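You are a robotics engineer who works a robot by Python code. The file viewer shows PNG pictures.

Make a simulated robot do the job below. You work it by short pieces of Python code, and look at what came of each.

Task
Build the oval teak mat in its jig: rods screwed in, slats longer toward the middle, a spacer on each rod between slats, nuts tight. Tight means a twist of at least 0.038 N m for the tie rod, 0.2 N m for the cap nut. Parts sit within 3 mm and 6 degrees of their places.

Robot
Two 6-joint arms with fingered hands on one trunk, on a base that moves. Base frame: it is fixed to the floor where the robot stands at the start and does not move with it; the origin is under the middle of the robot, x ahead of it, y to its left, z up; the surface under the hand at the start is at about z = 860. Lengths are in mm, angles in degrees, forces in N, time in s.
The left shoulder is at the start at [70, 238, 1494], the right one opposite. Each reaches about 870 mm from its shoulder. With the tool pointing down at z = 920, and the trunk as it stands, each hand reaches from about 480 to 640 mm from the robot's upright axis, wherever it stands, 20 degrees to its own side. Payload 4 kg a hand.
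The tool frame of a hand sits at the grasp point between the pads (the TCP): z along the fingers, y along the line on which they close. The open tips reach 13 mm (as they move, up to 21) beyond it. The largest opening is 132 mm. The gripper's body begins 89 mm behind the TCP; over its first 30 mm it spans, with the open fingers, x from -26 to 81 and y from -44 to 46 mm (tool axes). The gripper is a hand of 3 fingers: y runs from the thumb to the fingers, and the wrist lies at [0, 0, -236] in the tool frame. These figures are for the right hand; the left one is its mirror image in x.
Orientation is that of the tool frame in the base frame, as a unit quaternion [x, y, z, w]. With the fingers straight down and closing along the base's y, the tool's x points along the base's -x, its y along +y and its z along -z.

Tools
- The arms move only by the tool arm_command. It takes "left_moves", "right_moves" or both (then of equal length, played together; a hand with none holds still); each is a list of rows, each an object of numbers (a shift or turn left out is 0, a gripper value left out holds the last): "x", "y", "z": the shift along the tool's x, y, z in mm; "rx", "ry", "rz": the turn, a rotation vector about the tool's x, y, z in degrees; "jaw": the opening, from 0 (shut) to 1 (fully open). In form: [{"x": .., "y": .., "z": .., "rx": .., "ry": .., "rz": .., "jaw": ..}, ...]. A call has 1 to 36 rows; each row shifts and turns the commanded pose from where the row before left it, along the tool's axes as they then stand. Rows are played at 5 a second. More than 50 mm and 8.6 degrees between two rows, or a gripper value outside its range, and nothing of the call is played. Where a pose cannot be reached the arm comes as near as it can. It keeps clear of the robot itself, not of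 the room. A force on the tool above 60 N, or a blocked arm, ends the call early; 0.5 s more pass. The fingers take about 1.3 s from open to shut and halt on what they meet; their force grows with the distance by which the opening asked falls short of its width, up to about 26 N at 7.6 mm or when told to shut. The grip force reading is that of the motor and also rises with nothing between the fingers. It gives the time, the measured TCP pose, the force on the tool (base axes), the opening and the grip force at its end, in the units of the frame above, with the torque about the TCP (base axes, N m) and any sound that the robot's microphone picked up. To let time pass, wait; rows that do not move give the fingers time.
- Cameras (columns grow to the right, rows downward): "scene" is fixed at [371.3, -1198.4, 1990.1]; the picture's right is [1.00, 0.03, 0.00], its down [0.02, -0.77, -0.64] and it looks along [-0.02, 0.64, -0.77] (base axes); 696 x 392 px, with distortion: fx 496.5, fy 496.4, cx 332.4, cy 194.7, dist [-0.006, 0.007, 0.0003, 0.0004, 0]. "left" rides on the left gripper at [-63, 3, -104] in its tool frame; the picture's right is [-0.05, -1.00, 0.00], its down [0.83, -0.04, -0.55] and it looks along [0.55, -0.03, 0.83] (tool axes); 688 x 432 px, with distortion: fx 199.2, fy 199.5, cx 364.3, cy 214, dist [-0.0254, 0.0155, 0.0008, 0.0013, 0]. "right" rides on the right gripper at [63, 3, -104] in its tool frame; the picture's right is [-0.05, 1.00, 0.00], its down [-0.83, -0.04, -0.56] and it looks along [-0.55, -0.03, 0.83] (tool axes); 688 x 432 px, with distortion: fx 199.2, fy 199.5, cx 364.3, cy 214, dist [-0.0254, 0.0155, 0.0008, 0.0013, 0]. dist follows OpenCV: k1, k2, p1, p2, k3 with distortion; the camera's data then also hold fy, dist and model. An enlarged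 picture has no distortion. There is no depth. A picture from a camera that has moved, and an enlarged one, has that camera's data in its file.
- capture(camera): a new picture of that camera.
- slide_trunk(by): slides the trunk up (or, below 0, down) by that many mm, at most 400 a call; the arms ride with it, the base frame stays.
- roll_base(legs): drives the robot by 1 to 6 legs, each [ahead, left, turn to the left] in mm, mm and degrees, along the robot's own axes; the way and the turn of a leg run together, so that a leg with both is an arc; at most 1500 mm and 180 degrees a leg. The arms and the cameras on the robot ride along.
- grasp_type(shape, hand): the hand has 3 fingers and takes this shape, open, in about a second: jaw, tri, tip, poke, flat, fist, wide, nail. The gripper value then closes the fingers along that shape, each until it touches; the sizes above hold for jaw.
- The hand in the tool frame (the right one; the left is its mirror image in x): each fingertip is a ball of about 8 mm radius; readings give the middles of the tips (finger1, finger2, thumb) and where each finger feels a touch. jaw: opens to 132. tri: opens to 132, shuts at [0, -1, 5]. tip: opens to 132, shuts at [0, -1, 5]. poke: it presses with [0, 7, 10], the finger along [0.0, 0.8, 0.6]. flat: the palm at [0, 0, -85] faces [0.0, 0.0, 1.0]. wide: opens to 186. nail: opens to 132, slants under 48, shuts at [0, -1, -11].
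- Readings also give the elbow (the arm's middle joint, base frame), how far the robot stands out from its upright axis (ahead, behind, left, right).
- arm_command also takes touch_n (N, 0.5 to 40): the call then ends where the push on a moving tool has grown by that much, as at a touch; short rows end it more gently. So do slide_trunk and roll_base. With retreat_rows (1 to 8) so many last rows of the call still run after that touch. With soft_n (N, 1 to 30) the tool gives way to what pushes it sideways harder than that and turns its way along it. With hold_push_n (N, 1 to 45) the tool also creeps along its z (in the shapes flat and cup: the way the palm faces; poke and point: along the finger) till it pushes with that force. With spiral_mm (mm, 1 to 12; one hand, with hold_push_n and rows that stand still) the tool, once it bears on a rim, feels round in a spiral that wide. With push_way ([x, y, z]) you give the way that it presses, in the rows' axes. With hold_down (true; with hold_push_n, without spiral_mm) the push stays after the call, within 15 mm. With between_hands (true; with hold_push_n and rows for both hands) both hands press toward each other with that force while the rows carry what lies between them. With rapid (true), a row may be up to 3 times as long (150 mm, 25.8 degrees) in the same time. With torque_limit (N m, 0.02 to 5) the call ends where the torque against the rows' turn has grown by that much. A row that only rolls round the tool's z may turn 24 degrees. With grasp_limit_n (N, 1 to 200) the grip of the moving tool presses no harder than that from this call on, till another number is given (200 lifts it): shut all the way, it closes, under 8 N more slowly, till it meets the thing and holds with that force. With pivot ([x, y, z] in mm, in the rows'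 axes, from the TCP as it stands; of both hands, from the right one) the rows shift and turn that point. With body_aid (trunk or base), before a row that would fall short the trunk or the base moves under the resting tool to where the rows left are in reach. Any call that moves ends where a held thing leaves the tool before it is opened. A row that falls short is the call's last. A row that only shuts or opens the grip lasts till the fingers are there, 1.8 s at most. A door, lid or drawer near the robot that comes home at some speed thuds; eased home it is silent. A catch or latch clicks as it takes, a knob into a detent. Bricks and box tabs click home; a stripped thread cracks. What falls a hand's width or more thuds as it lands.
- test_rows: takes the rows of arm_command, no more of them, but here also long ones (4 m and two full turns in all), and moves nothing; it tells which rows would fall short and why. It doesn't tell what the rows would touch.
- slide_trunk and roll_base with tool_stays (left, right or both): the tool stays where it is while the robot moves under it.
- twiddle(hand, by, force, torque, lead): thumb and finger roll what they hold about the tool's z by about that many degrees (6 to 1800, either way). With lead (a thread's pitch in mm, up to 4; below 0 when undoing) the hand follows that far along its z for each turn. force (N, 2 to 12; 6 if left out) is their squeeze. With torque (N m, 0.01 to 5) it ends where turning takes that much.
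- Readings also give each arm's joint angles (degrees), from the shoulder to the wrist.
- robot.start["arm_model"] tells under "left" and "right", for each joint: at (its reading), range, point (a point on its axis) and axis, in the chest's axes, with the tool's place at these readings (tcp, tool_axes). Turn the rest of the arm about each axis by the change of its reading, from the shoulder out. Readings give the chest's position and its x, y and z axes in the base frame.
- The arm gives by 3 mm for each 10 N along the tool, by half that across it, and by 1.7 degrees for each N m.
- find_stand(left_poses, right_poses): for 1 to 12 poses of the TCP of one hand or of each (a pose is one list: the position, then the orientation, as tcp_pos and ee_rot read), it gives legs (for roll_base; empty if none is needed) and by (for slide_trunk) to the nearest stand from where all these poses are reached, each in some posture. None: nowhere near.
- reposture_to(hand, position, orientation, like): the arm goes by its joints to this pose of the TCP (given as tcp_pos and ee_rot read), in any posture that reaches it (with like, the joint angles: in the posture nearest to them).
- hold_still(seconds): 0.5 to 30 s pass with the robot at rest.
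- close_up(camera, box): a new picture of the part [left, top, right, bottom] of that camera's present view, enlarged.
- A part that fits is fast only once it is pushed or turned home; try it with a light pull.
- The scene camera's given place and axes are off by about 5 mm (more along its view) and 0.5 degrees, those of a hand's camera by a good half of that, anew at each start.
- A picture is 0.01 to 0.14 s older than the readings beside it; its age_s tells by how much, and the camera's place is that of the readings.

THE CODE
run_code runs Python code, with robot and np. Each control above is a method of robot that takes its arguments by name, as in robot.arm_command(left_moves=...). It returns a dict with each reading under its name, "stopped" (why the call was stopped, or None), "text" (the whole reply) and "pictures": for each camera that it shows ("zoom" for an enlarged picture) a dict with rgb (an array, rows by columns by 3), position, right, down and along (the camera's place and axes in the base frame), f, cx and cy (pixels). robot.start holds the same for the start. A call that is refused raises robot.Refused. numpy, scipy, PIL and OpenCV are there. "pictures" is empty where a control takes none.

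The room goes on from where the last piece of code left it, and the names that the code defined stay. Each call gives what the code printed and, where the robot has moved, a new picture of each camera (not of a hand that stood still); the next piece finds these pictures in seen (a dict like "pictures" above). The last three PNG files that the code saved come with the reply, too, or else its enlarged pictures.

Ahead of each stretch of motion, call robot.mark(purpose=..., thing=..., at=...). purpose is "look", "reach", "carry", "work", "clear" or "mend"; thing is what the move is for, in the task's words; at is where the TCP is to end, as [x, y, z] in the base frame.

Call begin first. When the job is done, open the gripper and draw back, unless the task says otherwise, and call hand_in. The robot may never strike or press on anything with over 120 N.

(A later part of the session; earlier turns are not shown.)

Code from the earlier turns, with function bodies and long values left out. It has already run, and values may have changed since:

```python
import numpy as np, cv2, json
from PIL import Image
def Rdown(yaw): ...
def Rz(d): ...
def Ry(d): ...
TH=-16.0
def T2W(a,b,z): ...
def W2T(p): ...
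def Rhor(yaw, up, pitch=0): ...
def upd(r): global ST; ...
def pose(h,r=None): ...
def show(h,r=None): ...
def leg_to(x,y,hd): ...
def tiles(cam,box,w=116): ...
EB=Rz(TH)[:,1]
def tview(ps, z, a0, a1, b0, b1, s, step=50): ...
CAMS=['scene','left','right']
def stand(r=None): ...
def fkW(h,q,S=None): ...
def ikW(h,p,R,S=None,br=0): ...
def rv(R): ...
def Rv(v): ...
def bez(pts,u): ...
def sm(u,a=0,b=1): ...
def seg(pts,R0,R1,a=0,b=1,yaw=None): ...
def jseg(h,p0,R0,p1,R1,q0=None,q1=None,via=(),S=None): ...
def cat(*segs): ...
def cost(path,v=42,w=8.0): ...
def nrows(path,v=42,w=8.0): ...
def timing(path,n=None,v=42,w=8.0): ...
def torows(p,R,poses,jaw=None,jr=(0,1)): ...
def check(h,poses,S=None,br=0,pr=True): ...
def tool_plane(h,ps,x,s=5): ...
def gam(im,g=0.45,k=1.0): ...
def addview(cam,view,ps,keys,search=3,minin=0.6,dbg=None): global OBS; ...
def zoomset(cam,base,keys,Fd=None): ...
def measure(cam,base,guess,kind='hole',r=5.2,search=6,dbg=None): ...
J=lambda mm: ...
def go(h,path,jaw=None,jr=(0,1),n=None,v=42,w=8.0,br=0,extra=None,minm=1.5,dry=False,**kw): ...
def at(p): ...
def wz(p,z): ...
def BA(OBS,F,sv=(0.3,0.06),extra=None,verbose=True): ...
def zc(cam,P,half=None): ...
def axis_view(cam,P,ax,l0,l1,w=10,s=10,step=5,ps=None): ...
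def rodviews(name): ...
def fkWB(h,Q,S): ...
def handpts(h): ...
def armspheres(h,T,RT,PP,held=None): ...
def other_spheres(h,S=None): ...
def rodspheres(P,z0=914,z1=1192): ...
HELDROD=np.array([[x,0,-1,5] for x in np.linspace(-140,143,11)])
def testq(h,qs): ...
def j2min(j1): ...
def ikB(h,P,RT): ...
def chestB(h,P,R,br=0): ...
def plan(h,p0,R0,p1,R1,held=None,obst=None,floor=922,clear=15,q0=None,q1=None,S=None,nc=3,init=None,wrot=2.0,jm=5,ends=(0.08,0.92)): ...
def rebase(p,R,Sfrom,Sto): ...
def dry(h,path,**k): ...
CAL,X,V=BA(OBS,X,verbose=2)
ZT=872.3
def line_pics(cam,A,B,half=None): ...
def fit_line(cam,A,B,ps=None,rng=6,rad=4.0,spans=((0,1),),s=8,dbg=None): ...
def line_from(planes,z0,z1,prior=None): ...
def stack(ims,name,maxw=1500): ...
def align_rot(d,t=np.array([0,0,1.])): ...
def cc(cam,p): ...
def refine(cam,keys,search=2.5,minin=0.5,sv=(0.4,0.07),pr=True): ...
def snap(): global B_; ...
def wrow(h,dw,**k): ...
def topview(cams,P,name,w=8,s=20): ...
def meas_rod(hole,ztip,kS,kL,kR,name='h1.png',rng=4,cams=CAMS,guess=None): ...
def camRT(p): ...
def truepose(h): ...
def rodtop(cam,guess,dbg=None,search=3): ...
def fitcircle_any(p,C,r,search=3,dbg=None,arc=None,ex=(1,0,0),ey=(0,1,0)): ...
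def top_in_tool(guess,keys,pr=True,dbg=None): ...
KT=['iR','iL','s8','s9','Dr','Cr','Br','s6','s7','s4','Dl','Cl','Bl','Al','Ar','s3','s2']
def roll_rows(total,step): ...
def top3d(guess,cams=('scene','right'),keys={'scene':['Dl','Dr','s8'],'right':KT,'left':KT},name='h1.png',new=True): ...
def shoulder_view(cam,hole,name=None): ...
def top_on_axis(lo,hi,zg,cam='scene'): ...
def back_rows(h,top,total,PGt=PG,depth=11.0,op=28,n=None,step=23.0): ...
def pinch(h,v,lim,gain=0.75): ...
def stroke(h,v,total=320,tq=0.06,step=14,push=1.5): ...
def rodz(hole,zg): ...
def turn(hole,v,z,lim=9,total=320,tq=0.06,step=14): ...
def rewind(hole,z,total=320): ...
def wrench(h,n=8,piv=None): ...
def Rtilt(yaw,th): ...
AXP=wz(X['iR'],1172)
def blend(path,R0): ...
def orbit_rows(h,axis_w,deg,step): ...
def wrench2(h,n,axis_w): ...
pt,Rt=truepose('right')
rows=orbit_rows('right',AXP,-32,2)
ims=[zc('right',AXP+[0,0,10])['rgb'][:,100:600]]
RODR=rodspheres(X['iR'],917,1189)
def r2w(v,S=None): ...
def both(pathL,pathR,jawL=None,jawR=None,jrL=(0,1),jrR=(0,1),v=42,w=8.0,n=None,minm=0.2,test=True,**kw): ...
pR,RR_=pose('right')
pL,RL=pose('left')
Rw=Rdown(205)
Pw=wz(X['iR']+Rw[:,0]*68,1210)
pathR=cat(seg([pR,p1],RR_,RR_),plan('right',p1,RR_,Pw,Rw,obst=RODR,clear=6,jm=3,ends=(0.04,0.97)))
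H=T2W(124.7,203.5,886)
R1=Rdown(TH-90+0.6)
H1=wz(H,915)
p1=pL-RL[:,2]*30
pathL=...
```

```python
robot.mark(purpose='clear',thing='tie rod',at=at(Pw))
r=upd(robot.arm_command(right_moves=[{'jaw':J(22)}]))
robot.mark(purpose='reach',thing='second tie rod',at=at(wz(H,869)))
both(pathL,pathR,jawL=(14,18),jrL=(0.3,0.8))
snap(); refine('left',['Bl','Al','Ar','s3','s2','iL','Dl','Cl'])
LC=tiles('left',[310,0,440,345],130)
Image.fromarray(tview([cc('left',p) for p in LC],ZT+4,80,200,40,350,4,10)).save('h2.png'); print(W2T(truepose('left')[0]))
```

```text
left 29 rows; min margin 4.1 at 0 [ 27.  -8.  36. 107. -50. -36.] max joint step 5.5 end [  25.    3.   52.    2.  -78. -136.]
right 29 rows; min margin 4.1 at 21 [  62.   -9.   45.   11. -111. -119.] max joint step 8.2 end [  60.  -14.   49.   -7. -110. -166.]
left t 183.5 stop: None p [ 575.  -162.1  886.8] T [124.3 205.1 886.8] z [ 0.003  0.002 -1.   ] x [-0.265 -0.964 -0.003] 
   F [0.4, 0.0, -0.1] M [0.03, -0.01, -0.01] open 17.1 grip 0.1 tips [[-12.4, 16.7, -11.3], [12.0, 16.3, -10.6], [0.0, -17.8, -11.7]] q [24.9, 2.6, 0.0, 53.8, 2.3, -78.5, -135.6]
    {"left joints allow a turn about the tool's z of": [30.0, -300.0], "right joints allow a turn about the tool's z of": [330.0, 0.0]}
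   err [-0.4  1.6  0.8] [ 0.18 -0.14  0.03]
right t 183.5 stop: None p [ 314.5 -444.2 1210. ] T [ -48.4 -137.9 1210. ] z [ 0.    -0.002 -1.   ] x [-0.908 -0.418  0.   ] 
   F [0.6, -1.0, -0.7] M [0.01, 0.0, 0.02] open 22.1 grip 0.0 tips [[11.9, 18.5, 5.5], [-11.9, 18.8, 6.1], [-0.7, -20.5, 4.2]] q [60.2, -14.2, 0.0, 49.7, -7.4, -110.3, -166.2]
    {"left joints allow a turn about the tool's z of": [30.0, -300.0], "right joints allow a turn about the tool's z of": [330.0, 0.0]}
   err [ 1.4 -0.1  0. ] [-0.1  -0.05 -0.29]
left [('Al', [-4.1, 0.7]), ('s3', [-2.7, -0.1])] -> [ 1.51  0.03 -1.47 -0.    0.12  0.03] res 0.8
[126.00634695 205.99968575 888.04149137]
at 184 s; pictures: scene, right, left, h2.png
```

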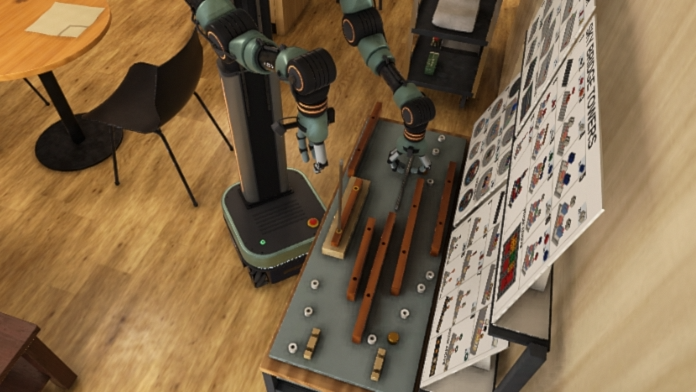

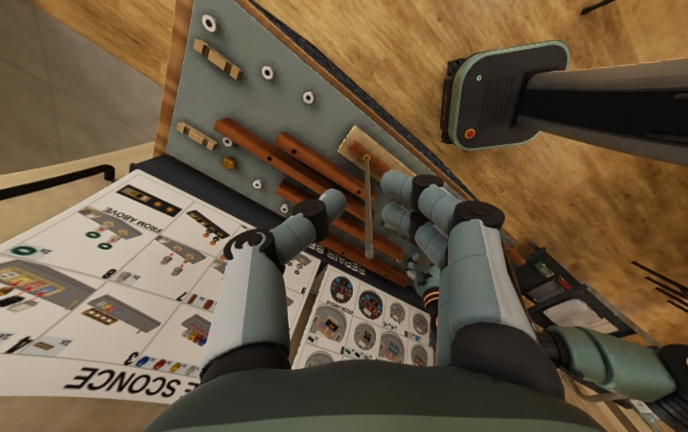

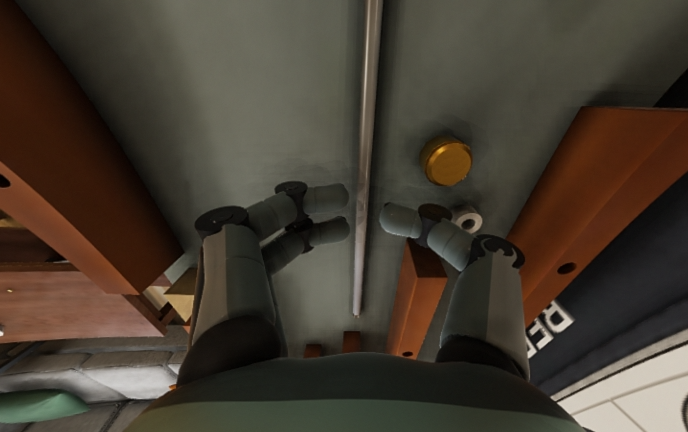

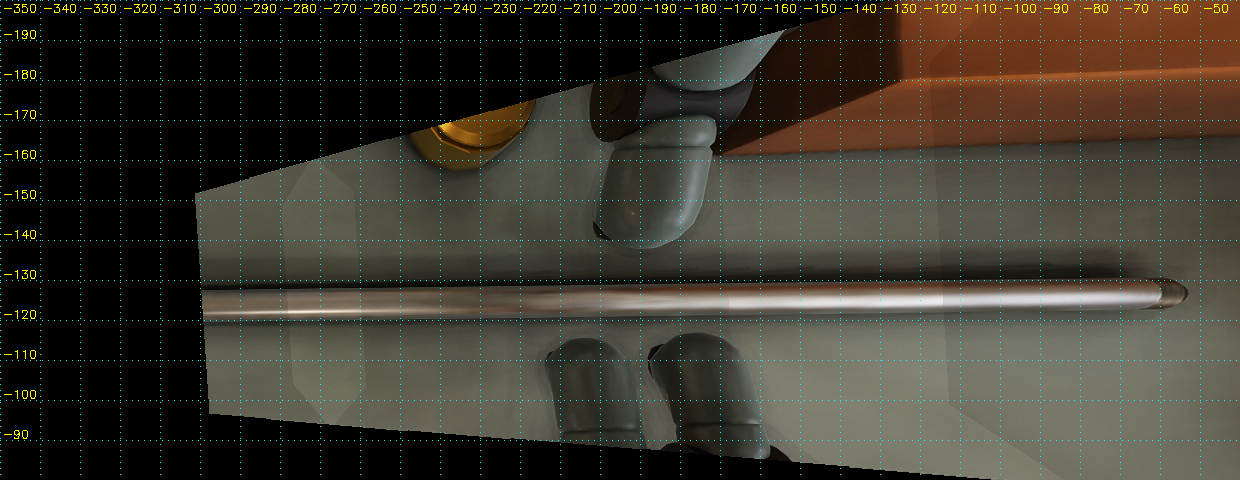

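```python
r=upd(robot.arm_command(left_moves=[{'z':5,'y':1.0},{'z':5,'y':0.5},{'z':3.5},{'z':2},{'z':2},{'z':1.5},{'z':1.5},{'z':1.5}],touch_n=2.5)); show('left')
r=upd(robot.arm_command(left_moves=[{'jaw':0.0},{},{}],grasp_limit_n=5,hold_push_n=3.5)); show('left')
robot.mark(purpose='carry',thing='second tie rod',at=at(wz(X['iL'],1065)))
r=upd(robot.arm_command(left_moves=[{'z':-4},{'z':-8},{'z':-8},{'z':-8},{'z':-5}])); show('left')
rodviews('h1.png')
```

```text
left t 185.3 stop: stopped in row 6 (left hand): the force on the tool changed by as much as was asked; the commanded pose now lies on the row's line, as far along as the tool got p [ 574.  -162.7  869.1] T [123.5 204.2 869.1] z [ 0.002  0.001 -1.   ] x [-0.265 -0.964 -0.002] 
   F [0.1, -0.3, 0.0] M [0.03, 0.06, 0.0] open 18.1 grip 0.1 tips [[-12.4, 16.7, -11.3], [12.1, 16.2, -10.9], [0.0, -17.8, -11.7]] q [26.4, 2.4, 0.0, 48.0, 2.2, -74.3, -135.7]
    {'left_touch': [[-11.8, 17.3, -3.0], [12.8, 17.5, -3.3], None], "left joints allow a turn about the tool's z of": [30.0, -300.0], 'stopped in row 6 (left hand)': "the force on the tool changed by as much as was asked; the commanded pose now lies on the row's line, as far along as the tool got"}
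left t 186.7 stop: None p [ 574.3 -162.8  867.9] T [123.8 204.2 867.9] z [ 0.002  0.001 -1.   ] x [-0.265 -0.964 -0.002] 
   F [-1.6, 1.3, 3.7] M [0.01, 0.02, 0.04] open 3.8 grip 4.1 tips [[-12.4, 8.5, -11.6], [11.5, 8.3, -10.8], [-0.4, -10.8, -13.2]] q [26.4, 2.4, 0.0, 48.0, 2.1, -74.2, -135.7]
    {'left_mean force': [-0.98, 0.6, 3.72], 'left_touch': [[-11.6, 5.0, -5.7], [11.1, 4.7, -6.4], [0.1, -4.9, -9.9]], 'right_mean force': [-0.38, 0.27, 0.17], "left joints allow a turn about the tool's z of": [30.0, -300.0]}
left t 188.1 stop: None p [ 574.  -163.   900.5] T [123.6 204.  900.5] z [ 0.003  0.002 -1.   ] x [-0.265 -0.964 -0.003] 
   F [-0.9, 0.5, -1.9] M [0.0, -0.01, -0.01] open 2.4 grip 4.6 tips [[-11.8, 7.9, -10.9], [12.0, 8.5, -10.9], [0.1, -11.4, -11.9]] q [23.8, 2.5, 0.0, 58.1, 2.2, -81.8, -135.4]
    {'left_touch': [[-10.7, 2.2, -5.7], [12.0, 1.6, -5.8], [1.3, -4.8, -4.3]], "left joints allow a turn about the tool's z of": [30.0, -300.0]}
at 188 s; pictures: scene, left, h1.png
```

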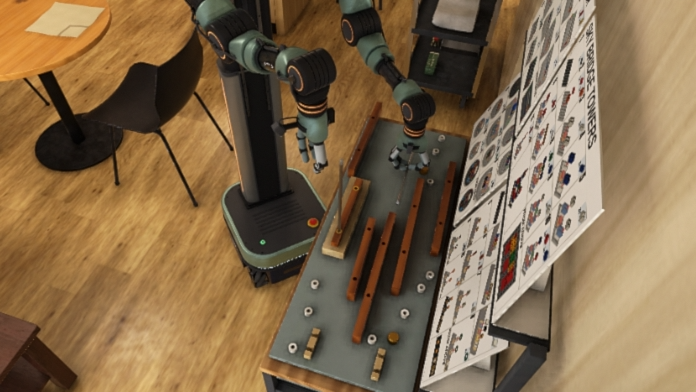

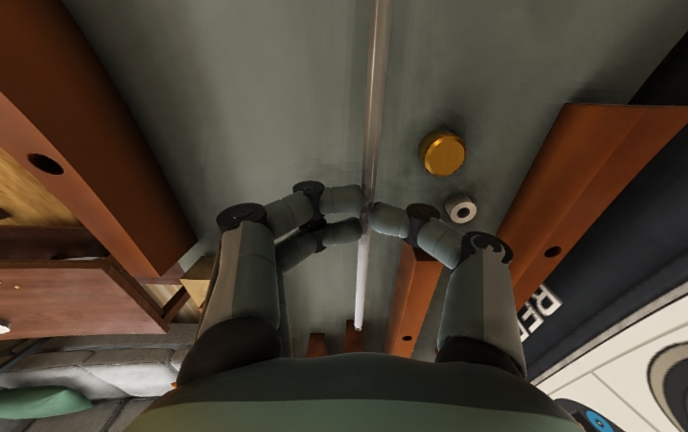

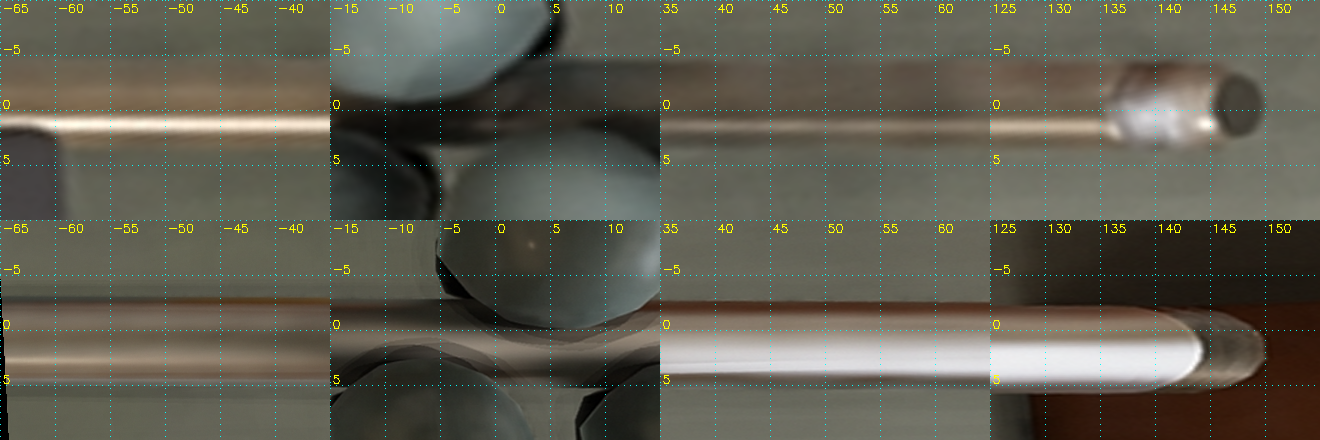

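```python
S=stand(); S2=S.copy(); S2[:2]+=(160*EB+Rz(S[2])@[0,4,0])[:2]
r=upd(robot.roll_base(legs=[leg_to(*S2[:3])])); show('left'); print(stand(),S2)
p,R=pose('left'); p1=wz(p,922)
Rh=Rhor(-113,-1)@Ry(0); tip_t=np.array([146.5,0.3,-4.5]); tgt=wz(X['iL'],916.7+12)-Rh@tip_t
print(ikW('left',tgt,Rh),ikW('left',tgt-[0,0,16],Rh),ikW('right',wz(X['iL'],1188),Rdown(205)))
path=cat(seg([p,p1],R,R),plan('left',p1,R,tgt,Rh,held=HELDROD,obst=np.vstack([RODR,other_spheres('right')]),floor=928,clear=25,ends=(0.08,0.9)))
ok=dry('left',path,v=35,w=7.0)
for a_,b_ in timing(path,v=35,w=7.0)[::2]: print(W2T(a_).round(0),W2T(a_+b_[:,0]*146).round(0),W2T(a_-b_[:,0]*135).round(0))
```

```text
left t 190.1 stop: None p [622.4  -7.  901.1] T [127.1 367.3 901.1] z [ 0.  0. -1.] x [-0.265 -0.964 -0.   ] 
   F [0.1, 0.4, -1.9] M [-0.01, 0.02, -0.01] open 2.4 grip 5.0 tips [[-11.8, 7.9, -10.9], [12.0, 8.5, -10.9], [0.1, -11.4, -11.9]] q [23.9, 2.5, 0.0, 58.0, 2.2, -81.8, -135.4]
    {'left_touch': [[-11.9, 2.0, -5.8], [12.0, 1.5, -5.8], [0.9, -5.2, -5.5]]}
[134.7 339.9 -61.4  -0.8] [133.10720365 336.42888605 -61.2         -1.2       ]
(array([ 27.74646498,  -9.32008428,  37.99779823, 103.7208504 , -48.37494597, -32.28712774]), np.float64(2.65878450879546)) (array([ 31.7935058 ,  -8.92108204,  27.81875184, 109.58922853, -50.13747684, -40.11274908]), np.float64(4.352839813446348)) (array([  66.86994542,  -19.09045288,   31.06884509,   -7.37682632,  -99.1244597 , -159.89869305]), np.float64(2.9273561271310022))
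plan len 379 rot 176 floor 0.2 back 73 obst 43.1 zmax 1075
every row is in reach
[127. 367. 915.] [129. 221. 915.] [126. 502. 915.]
[118. 348. 956.] [143. 204. 959.] [ 96. 481. 953.]
[107. 324. 985.] [159. 187. 987.] [ 59. 450. 983.]
[  96.  299. 1003.] [170. 174. 998.] [  27.  415. 1007.]
[  84.  276. 1014.] [178. 165. 997.] [  -2.  378. 1029.]
[  73.  252. 1022.] [180. 158. 990.] [ -26.  339. 1052.]
[  63.  229. 1030.] [177. 154. 980.] [ -43.  299. 1076.]
[  53.  206. 1038.] [168. 149. 969.] [ -53.  259. 1102.]
[  45.  183. 1045.] [154. 143. 956.] [ -55.  220. 1127.]
[  37.  159. 1052.] [133. 134. 945.] [ -51.  182. 1151.]
[  29.  134. 1060.] [106. 120. 936.] [ -43.  147. 1173.]
[  19.  109. 1067.] [ 73. 102. 932.] [ -31.  116. 1192.]
[   9.   85. 1073.] [ 36.  82. 930.] [ -17.   87. 1206.]
[   2.   66. 1075.] [  6.  65. 929.] [  -3.   66. 1210.]
at 190 s; pictures: scene, right, left
```

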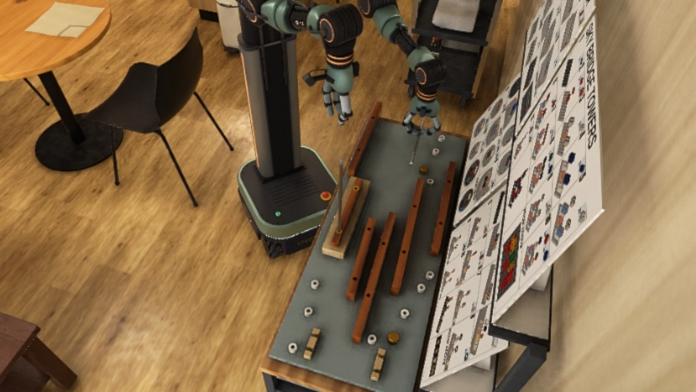

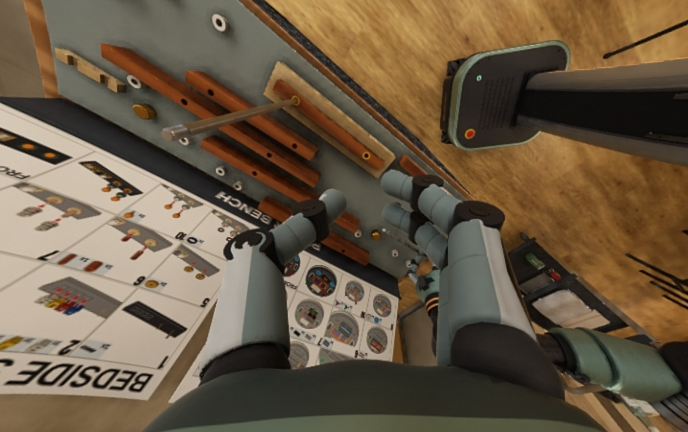

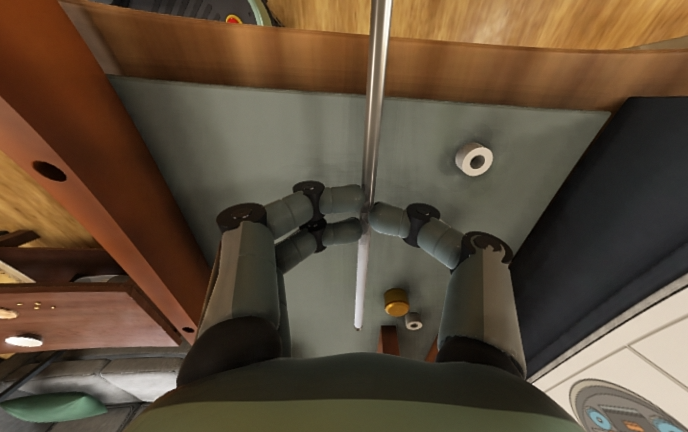

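```python
go('left',path,v=35,w=7.0)
KL=(['iL','Dl','Dr','Bl','s8'],['iL','Dl','Cl','Bl','Br','Ar'],['iL','s8','s9','Dr','Cr','Br','Dl','Cl','Ar'])
lo,hi=meas_rod('iL',928,*KL,rng=9)
Image.fromarray(np.hstack([zc(c,X['iL']+[0,0,4],30)['rgb'][:390,150:550] for c in CAMS])).save('h2.png')
```

```text
left 28 rows; min margin 2.7 at 27 [ 28.  -9.  38. 104. -48. -32.] max joint step 5.7 end [ 28.  -9.  38. 104. -48. -32.]
left t 196.7 stop: None p [ 415.2 -265.7 1072.7] T [  -0.8   61.5 1072.7] z [-0.39  -0.921  0.   ] x [-0.002  0.    -1.   ] 
   F [0.4, -0.5, -0.3] M [0.0, -0.04, -0.04] open 2.4 grip 5.2 tips [[-11.8, 7.9, -10.9], [12.0, 8.5, -10.9], [0.1, -11.4, -11.9]] q [26.4, -9.7, 0.0, 40.3, 102.7, -48.2, -31.4]
    {'left_touch': [[-13.9, 1.9, -5.1], [9.7, 2.1, -3.8], [-1.4, -4.7, -4.5]], "left joints allow a turn about the tool's z of": [140.0, -200.0]}
   err [-1.1 -1.  -2.5] [-0.01  0.11  0.04]
scene offsets [-6.81 -1.21  4.01] n [0.97 0.23 0.  ]
left offsets [3.69 3.69 4.  ] n [-0.99  0.13  0.  ]
right offsets [ 3.89 -6.05  4.06] n [ 0.65 -0.76  0.  ]
res [-0.3  -0.44 -0.2 ]
res [-0.06 -0.09 -0.04]
tip off [ -5.05 -10.17  11.3 ] top off [ -2.62   5.95 292.3 ]
at 197 s; pictures: scene, left, h1.png, h2.png
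```

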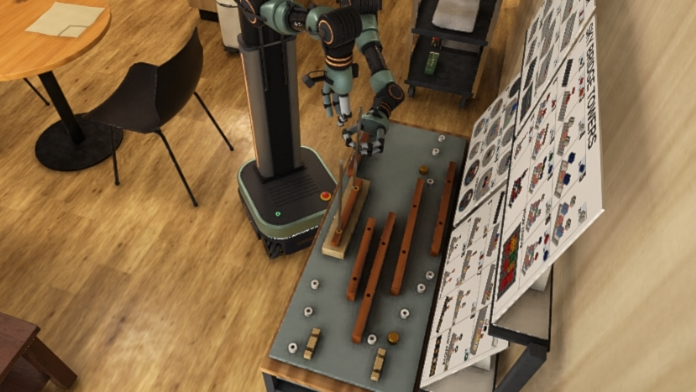

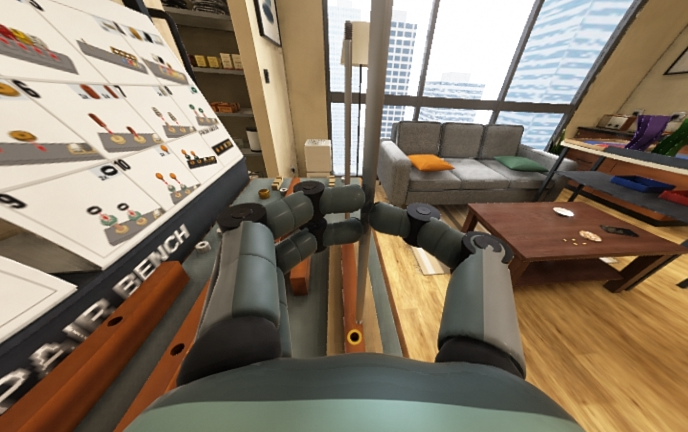

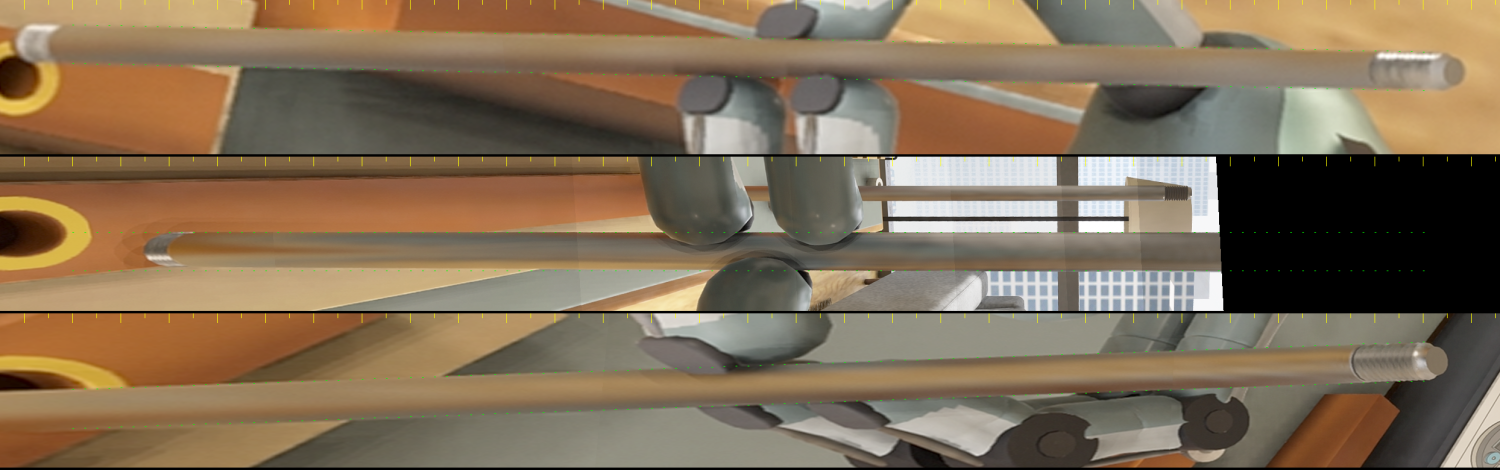

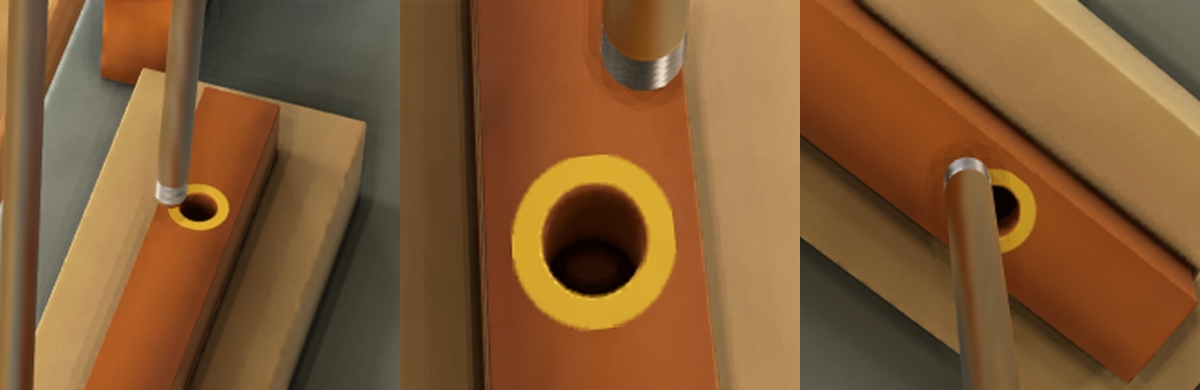

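```python
ztop=top_on_axis(lo,hi,1208,'right')[2]; print(ztop,top_on_axis(lo,hi,1208)[2])
def rod_to(hole,lo,hi,ztop,ztip,n=None,**kw):
    p,R=pose('left'); pt,Rt=truepose('left'); d=(hi-lo)/np.linalg.norm(hi-lo); top=lo+d*(ztop-lo[2])/d[2]; tip=top-281*d
    Q=align_rot(d); dp=wz(X[hole],ztip)+Q@(pt-tip)-pt; print('tip z',tip[2].round(1),'move',(Rz(-TH)@dp).round(1))
    go('left',seg([p,p+dp*[1,1,0.3],p+dp],R,Q@R),v=3,w=1.2,n=n,minm=0.8,**kw)
rod_to('iL',lo,hi,ztop,920)
lo,hi=meas_rod('iL',920,*KL,rng=5); ztop=top_on_axis(lo,hi,1201,'right')[2]; print(ztop,top_on_axis(lo,hi,1201)[2])
Image.fromarray(np.hstack([zc(c,X['iL']+[0,0,4],30)['rgb'][:390,150:550] for c in CAMS])).save('h2.png')
```

```text
1209.451432887794 1209.3297961301107
tip z 928.9 move [ 3.8  1.8 -8.9]
left 6 rows; min margin 2.9 at 0 [ 28.  -9.  36. 104. -48. -33.] max joint step 1.3 end [ 28.  -9.  38. 100. -47. -30.]
left t 198.1 stop: None p [ 418.1 -264.6 1065.1] T [   1.7   63.3 1065.1] z [-0.39  -0.919 -0.055] x [ 0.023  0.049 -0.999] 
   F [-0.1, 0.1, -1.0] M [-0.02, 0.0, 0.02] open 2.4 grip 5.3 tips [[-11.8, 7.9, -10.9], [12.0, 8.5, -10.9], [0.1, -11.4, -11.9]] q [25.8, -9.3, 0.0, 42.5, 97.7, -46.7, -26.8]
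    {'left_touch': [[-14.1, 1.8, -4.6], [9.3, 1.3, -4.1], [-1.0, -5.4, -4.2]], "left joints allow a turn about the tool's z of": [140.0, -200.0]}
   err [-1.3  0.   1.3] [-0.19 -0.12 -0.07]
scene offsets [1.49 1.26 4.02] n [0.97 0.23 0.  ]
left offsets [-0.98  0.25  4.02] n [-0.99  0.17  0.  ]
right offsets [ 0.27 -0.64  3.97] n [ 0.65 -0.76  0.  ]
res [-0.09 -0.12 -0.05]
res [-0.37 -0.51 -0.23]
tip off [1.25 0.79 3.3 ] top off [  0.54   1.61 284.3 ]
1202.226648569112 1201.8162322575336
at 198 s; pictures: scene, left, h1.png, h2.png
```

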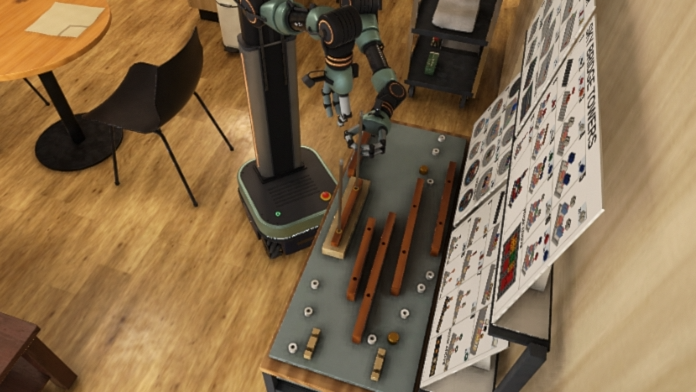

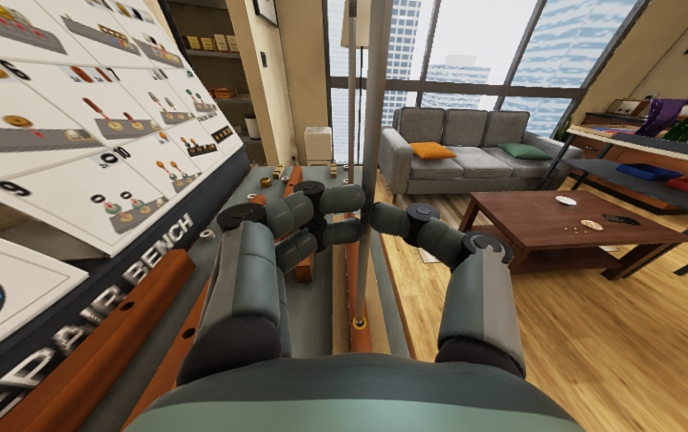

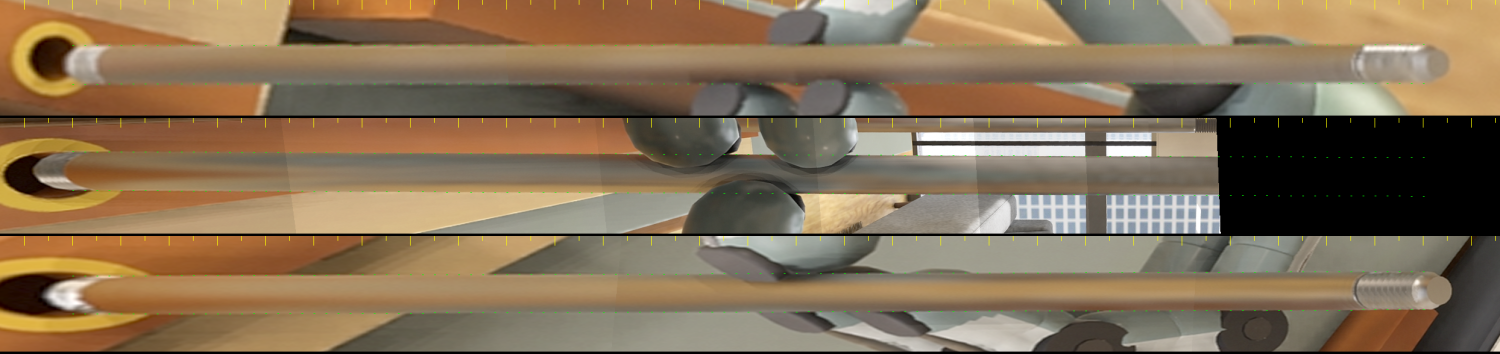

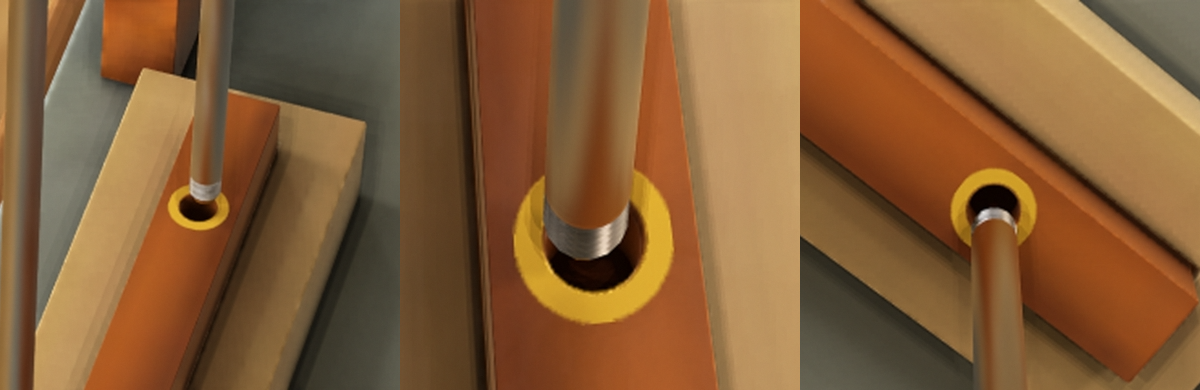

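```python
d=X['iL']-lo; d[2]=0
r=upd(robot.arm_command(left_moves=[wrow('left',d*0.6+[0,0,-1.0]),wrow('left',d*0.4+[0,0,-1.2]),wrow('left',[0,0,-1.2])])); show('left')
lo,hi=meas_rod('iL',917,*KL,rng=4); ztop=top_on_axis(lo,hi,1198,'right')[2]; print(ztop)
if np.linalg.norm((lo-X['iL'])[:2])<1.1:
    d=X['iL']-lo; d[2]=0
    r=upd(robot.arm_command(left_moves=[wrow('left',d*0.5+[0,0,-1.1])]+[wrow('left',[0,0,-1.1])]*8,touch_n=2.0)); show('left')
    lo,hi=meas_rod('iL',913,*KL,rng=4); ztop=top_on_axis(lo,hi,1194,'right')[2]; print(ztop,top_on_axis(lo,hi,1194)[2])
Image.fromarray(np.hstack([zc(c,X['iL']+[0,0,4],30)['rgb'][:390,150:550] for c in CAMS])).save('h2.png')
```

```text
left t 199.0 stop: None p [ 419.3 -264.9 1062.3] T [   2.9   63.4 1062.3] z [-0.39  -0.919 -0.055] x [ 0.023  0.049 -0.999] 
   F [0.1, -0.6, -0.9] M [-0.01, 0.0, -0.02] open 2.4 grip 5.1 tips [[-11.8, 7.9, -10.9], [12.0, 8.5, -10.9], [0.1, -11.4, -11.9]] q [26.6, -9.3, 0.0, 40.4, 99.0, -46.8, -28.6]
    {'left_touch': [[-13.7, 1.5, -4.6], [9.6, 2.0, -3.6], [-1.2, -4.3, -3.5]], "left joints allow a turn about the tool's z of": [140.0, -200.0]}
scene offsets [-0.19 -0.19  4.  ] n [0.97 0.23 0.  ]
left offsets [-0.21  0.55  3.97] n [-0.99  0.17  0.  ]
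right offsets [ 0.52 -0.25  4.01] n [ 0.65 -0.76  0.  ]
res [0.05 0.07 0.03]
res [-0.13 -0.18 -0.08]
tip off [ 0.02 -0.7   0.3 ] top off [ -0.36   0.13 281.3 ]
1198.228749915415
left t 200.7 stop: stopped in row 6 (left hand): the force on the tool changed by as much as was asked; the commanded pose now lies on the row's line, as far along as the tool got p [ 417.9 -264.  1059.7] T [   1.4   63.8 1059.7] z [-0.391 -0.919 -0.056] x [ 0.024  0.05  -0.998] 
   F [0.7, -0.3, 0.1] M [0.02, 0.05, 0.0] open 2.4 grip 4.9 tips [[-11.8, 7.9, -10.9], [12.0, 8.5, -10.9], [0.1, -11.4, -11.9]] q [27.1, -9.3, 0.0, 38.9, 100.0, -46.9, -30.0]
    {'left_touch': [[-12.6, 2.4, -5.2], [10.0, 2.0, -3.9], [-1.4, -4.7, -4.0]], "left joints allow a turn about the tool's z of": [140.0, -200.0], 'stopped in row 6 (left hand)': "the force on the tool changed by as much as was asked; the commanded pose now lies on the row's line, as far along as the tool got"}
scene offsets [0.12 0.12 4.06] n [0.97 0.23 0.  ]
left offsets [-0.1   0.3   3.98] n [-0.99  0.17  0.  ]
right offsets [0.06 0.06 4.  ] n [ 0.65 -0.76  0.  ]
res [-0.   -0.01 -0.  ]
res [-0.17 -0.24 -0.11]
tip off [ 0.11  0.02 -3.7 ] top off [ -0.06   0.01 277.3 ]
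1194.8559453743883 1194.5887255262671
at 201 s; pictures: scene, left, h1.png, h2.png
```

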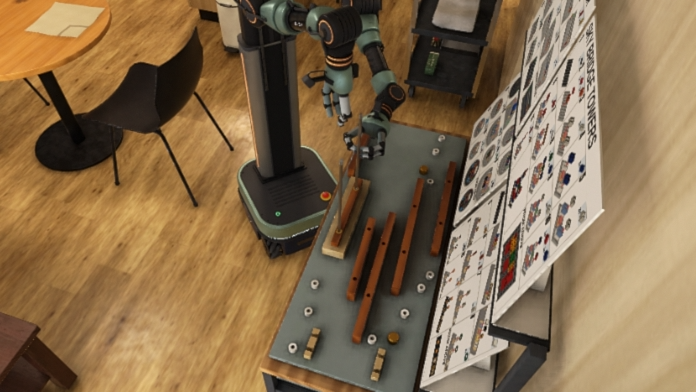

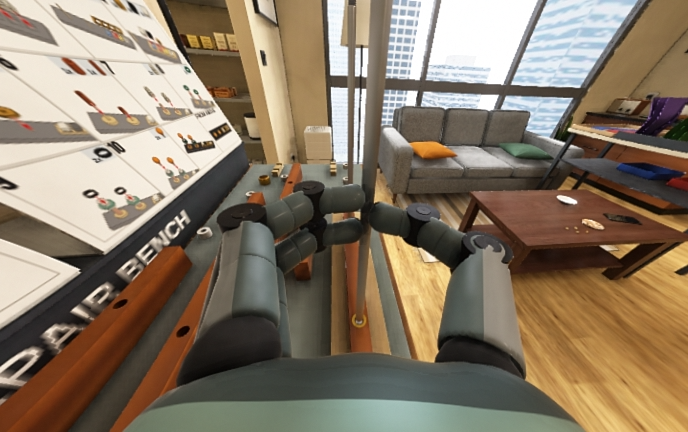

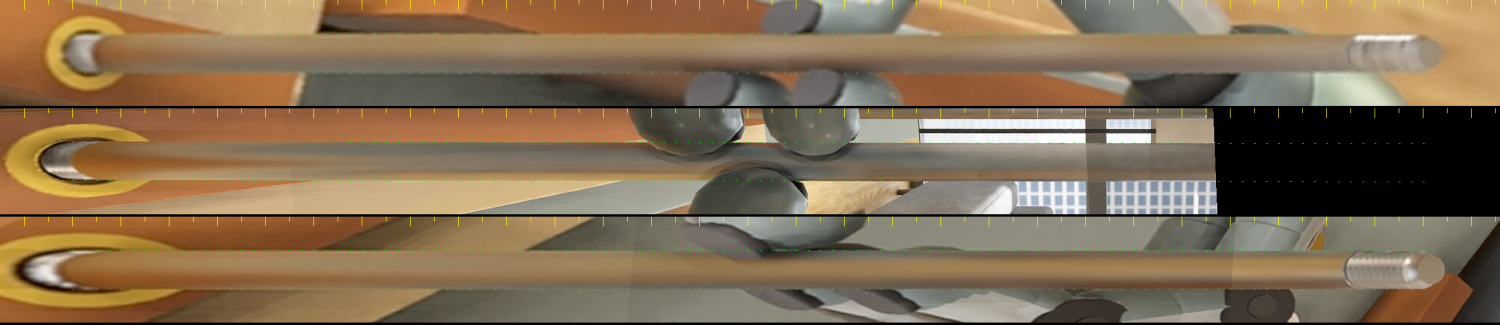

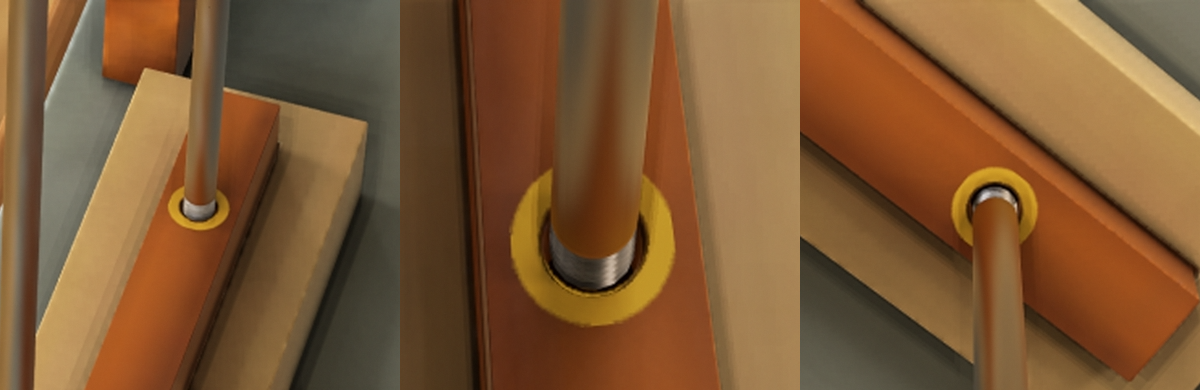

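```python
KT=['iR','iL','s8','s9','Dr','Cr','Br','s6','s7','s4','Dl','Cl','Bl','Al','Ar','s3','s2']
refine('right',KT,pr=False); pt,Rt=truepose('right'); p,R=pose('right'); off=pt-p
PG=np.array([5.9,0.2,4.7]); Rg=Rdown(209); G_=wz(X['iL'],1194.7-11)-Rg@PG-off; print(ikW('right',G_,Rg))
path=seg([p,wz(G_+Rg[:,0]*40,1192),G_+Rg[:,0]*20,G_],R,Rg)
robot.mark(purpose='reach',thing='second tie rod',at=at(G_))
if dry('right',path,v=14,w=6):
    go('right',path,jaw=(22,16),jr=(0.6,1),v=14,w=6,minm=0.5)
    top,v=top_in_tool(wz(X['iL'],1194.7),KT); Image.fromarray(zc('right',top)['rgb']).save('h1.png')
```

```text
(array([  68.10509353,  -19.52096431,   28.43679196,   -7.12360687,  -97.74248766, -163.13348464]), np.float64(2.508608007627952))
every row is in reach
right 8 rows; min margin 2.5 at 7 [  68.  -20.   28.   -7.  -98. -163.] max joint step 3.4 end [  68.  -20.   28.   -7.  -98. -163.]
right t 203.2 stop: None p [ 424.3 -258.3 1188.1] T [   5.9   71.1 1188.1] z [-0.001  0.002 -1.   ] x [-0.875 -0.484 -0.001] 
   F [-0.5, 0.6, -0.5] M [0.0, 0.02, -0.02] open 15.9 grip 0.2 tips [[11.5, 16.3, 4.7], [-11.8, 16.0, 6.4], [-0.5, -16.7, 3.7]] q [66.0, -19.9, 0.0, 33.3, -8.0, -100.5, -163.4]
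    {'left_touch': [[-13.3, 1.5, -5.3], [8.8, 1.9, -3.2], [0.2, -5.0, -3.7]], "right joints allow a turn about the tool's z of": [330.0, 0.0]}
   err [-0.   0.1 -0.3] [ 0.1   0.06 -0.04]
top [  -0.62   66.78 1194.7 ] r 2.95 score 2.4 in tool [ 7.65  1.94 -6.86]
at 203 s; pictures: scene, right, h1.png
```

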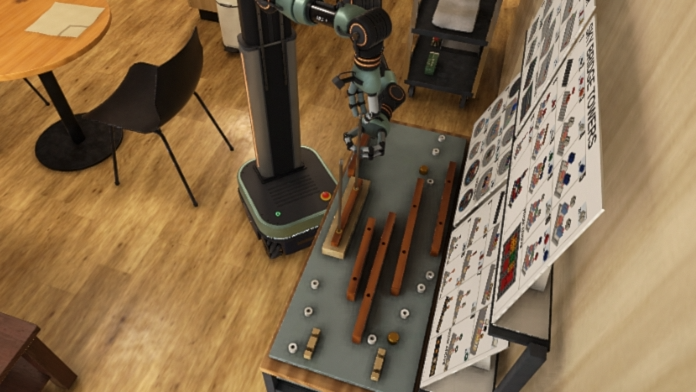

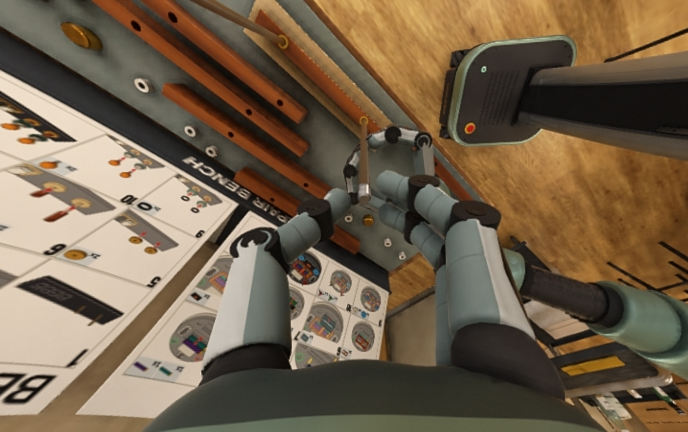

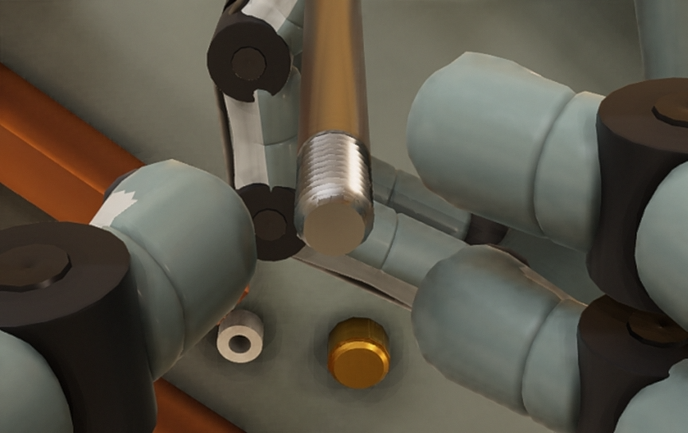

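```python
def eoff(v): return 0.8*(v[0]-6.0)-0.6*(v[1]-0.3)
robot.mark(purpose='work',thing='second tie rod',at=at(G_))
r=upd(robot.arm_command(right_moves=[{'jaw':0.0},{}],grasp_limit_n=7))
r=upd(robot.arm_command(left_moves=[{'jaw':J(20)}])); show('right')
a=wz(X['iL'],1194.7); top,v=top_in_tool(a,KT); pt,Rt=truepose('right'); va=Rt.T@(a-pt); print(va.round(2),eoff(v))
refine('left',KL[1],pr=False); SH=[shoulder_view('left','iL')]
if abs(eoff(v))<2:
    stroke('right',(v+va)/2,328,0.05); top,v=top_in_tool(a-[0,0,1.1],KT); print(eoff(v))
    refine('left',KL[1],pr=False); SH.append(shoulder_view('left','iL')); stack([np.hstack(SH[-2:])],'h2.png')
```

```text
right t 205.8 stop: None p [ 424.2 -258.6 1187.7] T [   5.9   70.8 1187.7] z [-0.001  0.002 -1.   ] x [-0.875 -0.484 -0.001] 
   F [0.1, -0.1, 0.3] M [0.02, 0.02, -0.02] open 0.2 grip 6.7 tips [[12.5, 9.0, 4.6], [-12.0, 2.0, 3.6], [-0.3, -8.7, 2.6]] q [66.0, -19.9, 0.0, 33.3, -8.0, -100.5, -163.4]
    {'left_mean force': [-0.03, 0.24, -0.31], 'right_mean force': [0.07, -0.44, 0.09], 'right_touch': [[8.3, 3.9, 6.5], None, [1.9, -2.2, 3.9]], "left joints allow a turn about the tool's z of": [140.0, -200.0]}
top [   0.83   66.97 1194.7 ] r 2.96 score 3.7 in tool [ 6.19  1.32 -7.28]
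[ 6.01  0.96 -7.28] -0.45773441048151287
right t 211.2 stop: None p [ 422.3 -253.7 1187.7] T [   2.7   75.  1187.7] z [ 0.     0.007 -1.   ] x [-0.484 -0.875 -0.006] 
   F [0.5, 0.4, 1.5] M [0.04, 0.02, -0.01] open 0.2 grip 2.8 tips [[11.7, 8.0, 4.5], [-12.1, 2.6, 4.1], [-0.5, -9.3, 3.9]] q [64.3, -20.0, 0.0, 36.1, -8.5, -101.7, 164.1]
    {'right_touch': [[9.0, 2.9, 5.9], None, [3.7, -3.2, 3.7]], "right joints allow a turn about the tool's z of": [0.0, -330.0]}
top [   1.81   67.1  1193.6 ] r 2.98 score 3.7 in tool [ 6.86 -1.7  -6.31]
1.8885048108097464
at 211 s; pictures: scene, right, left, h2.png
```

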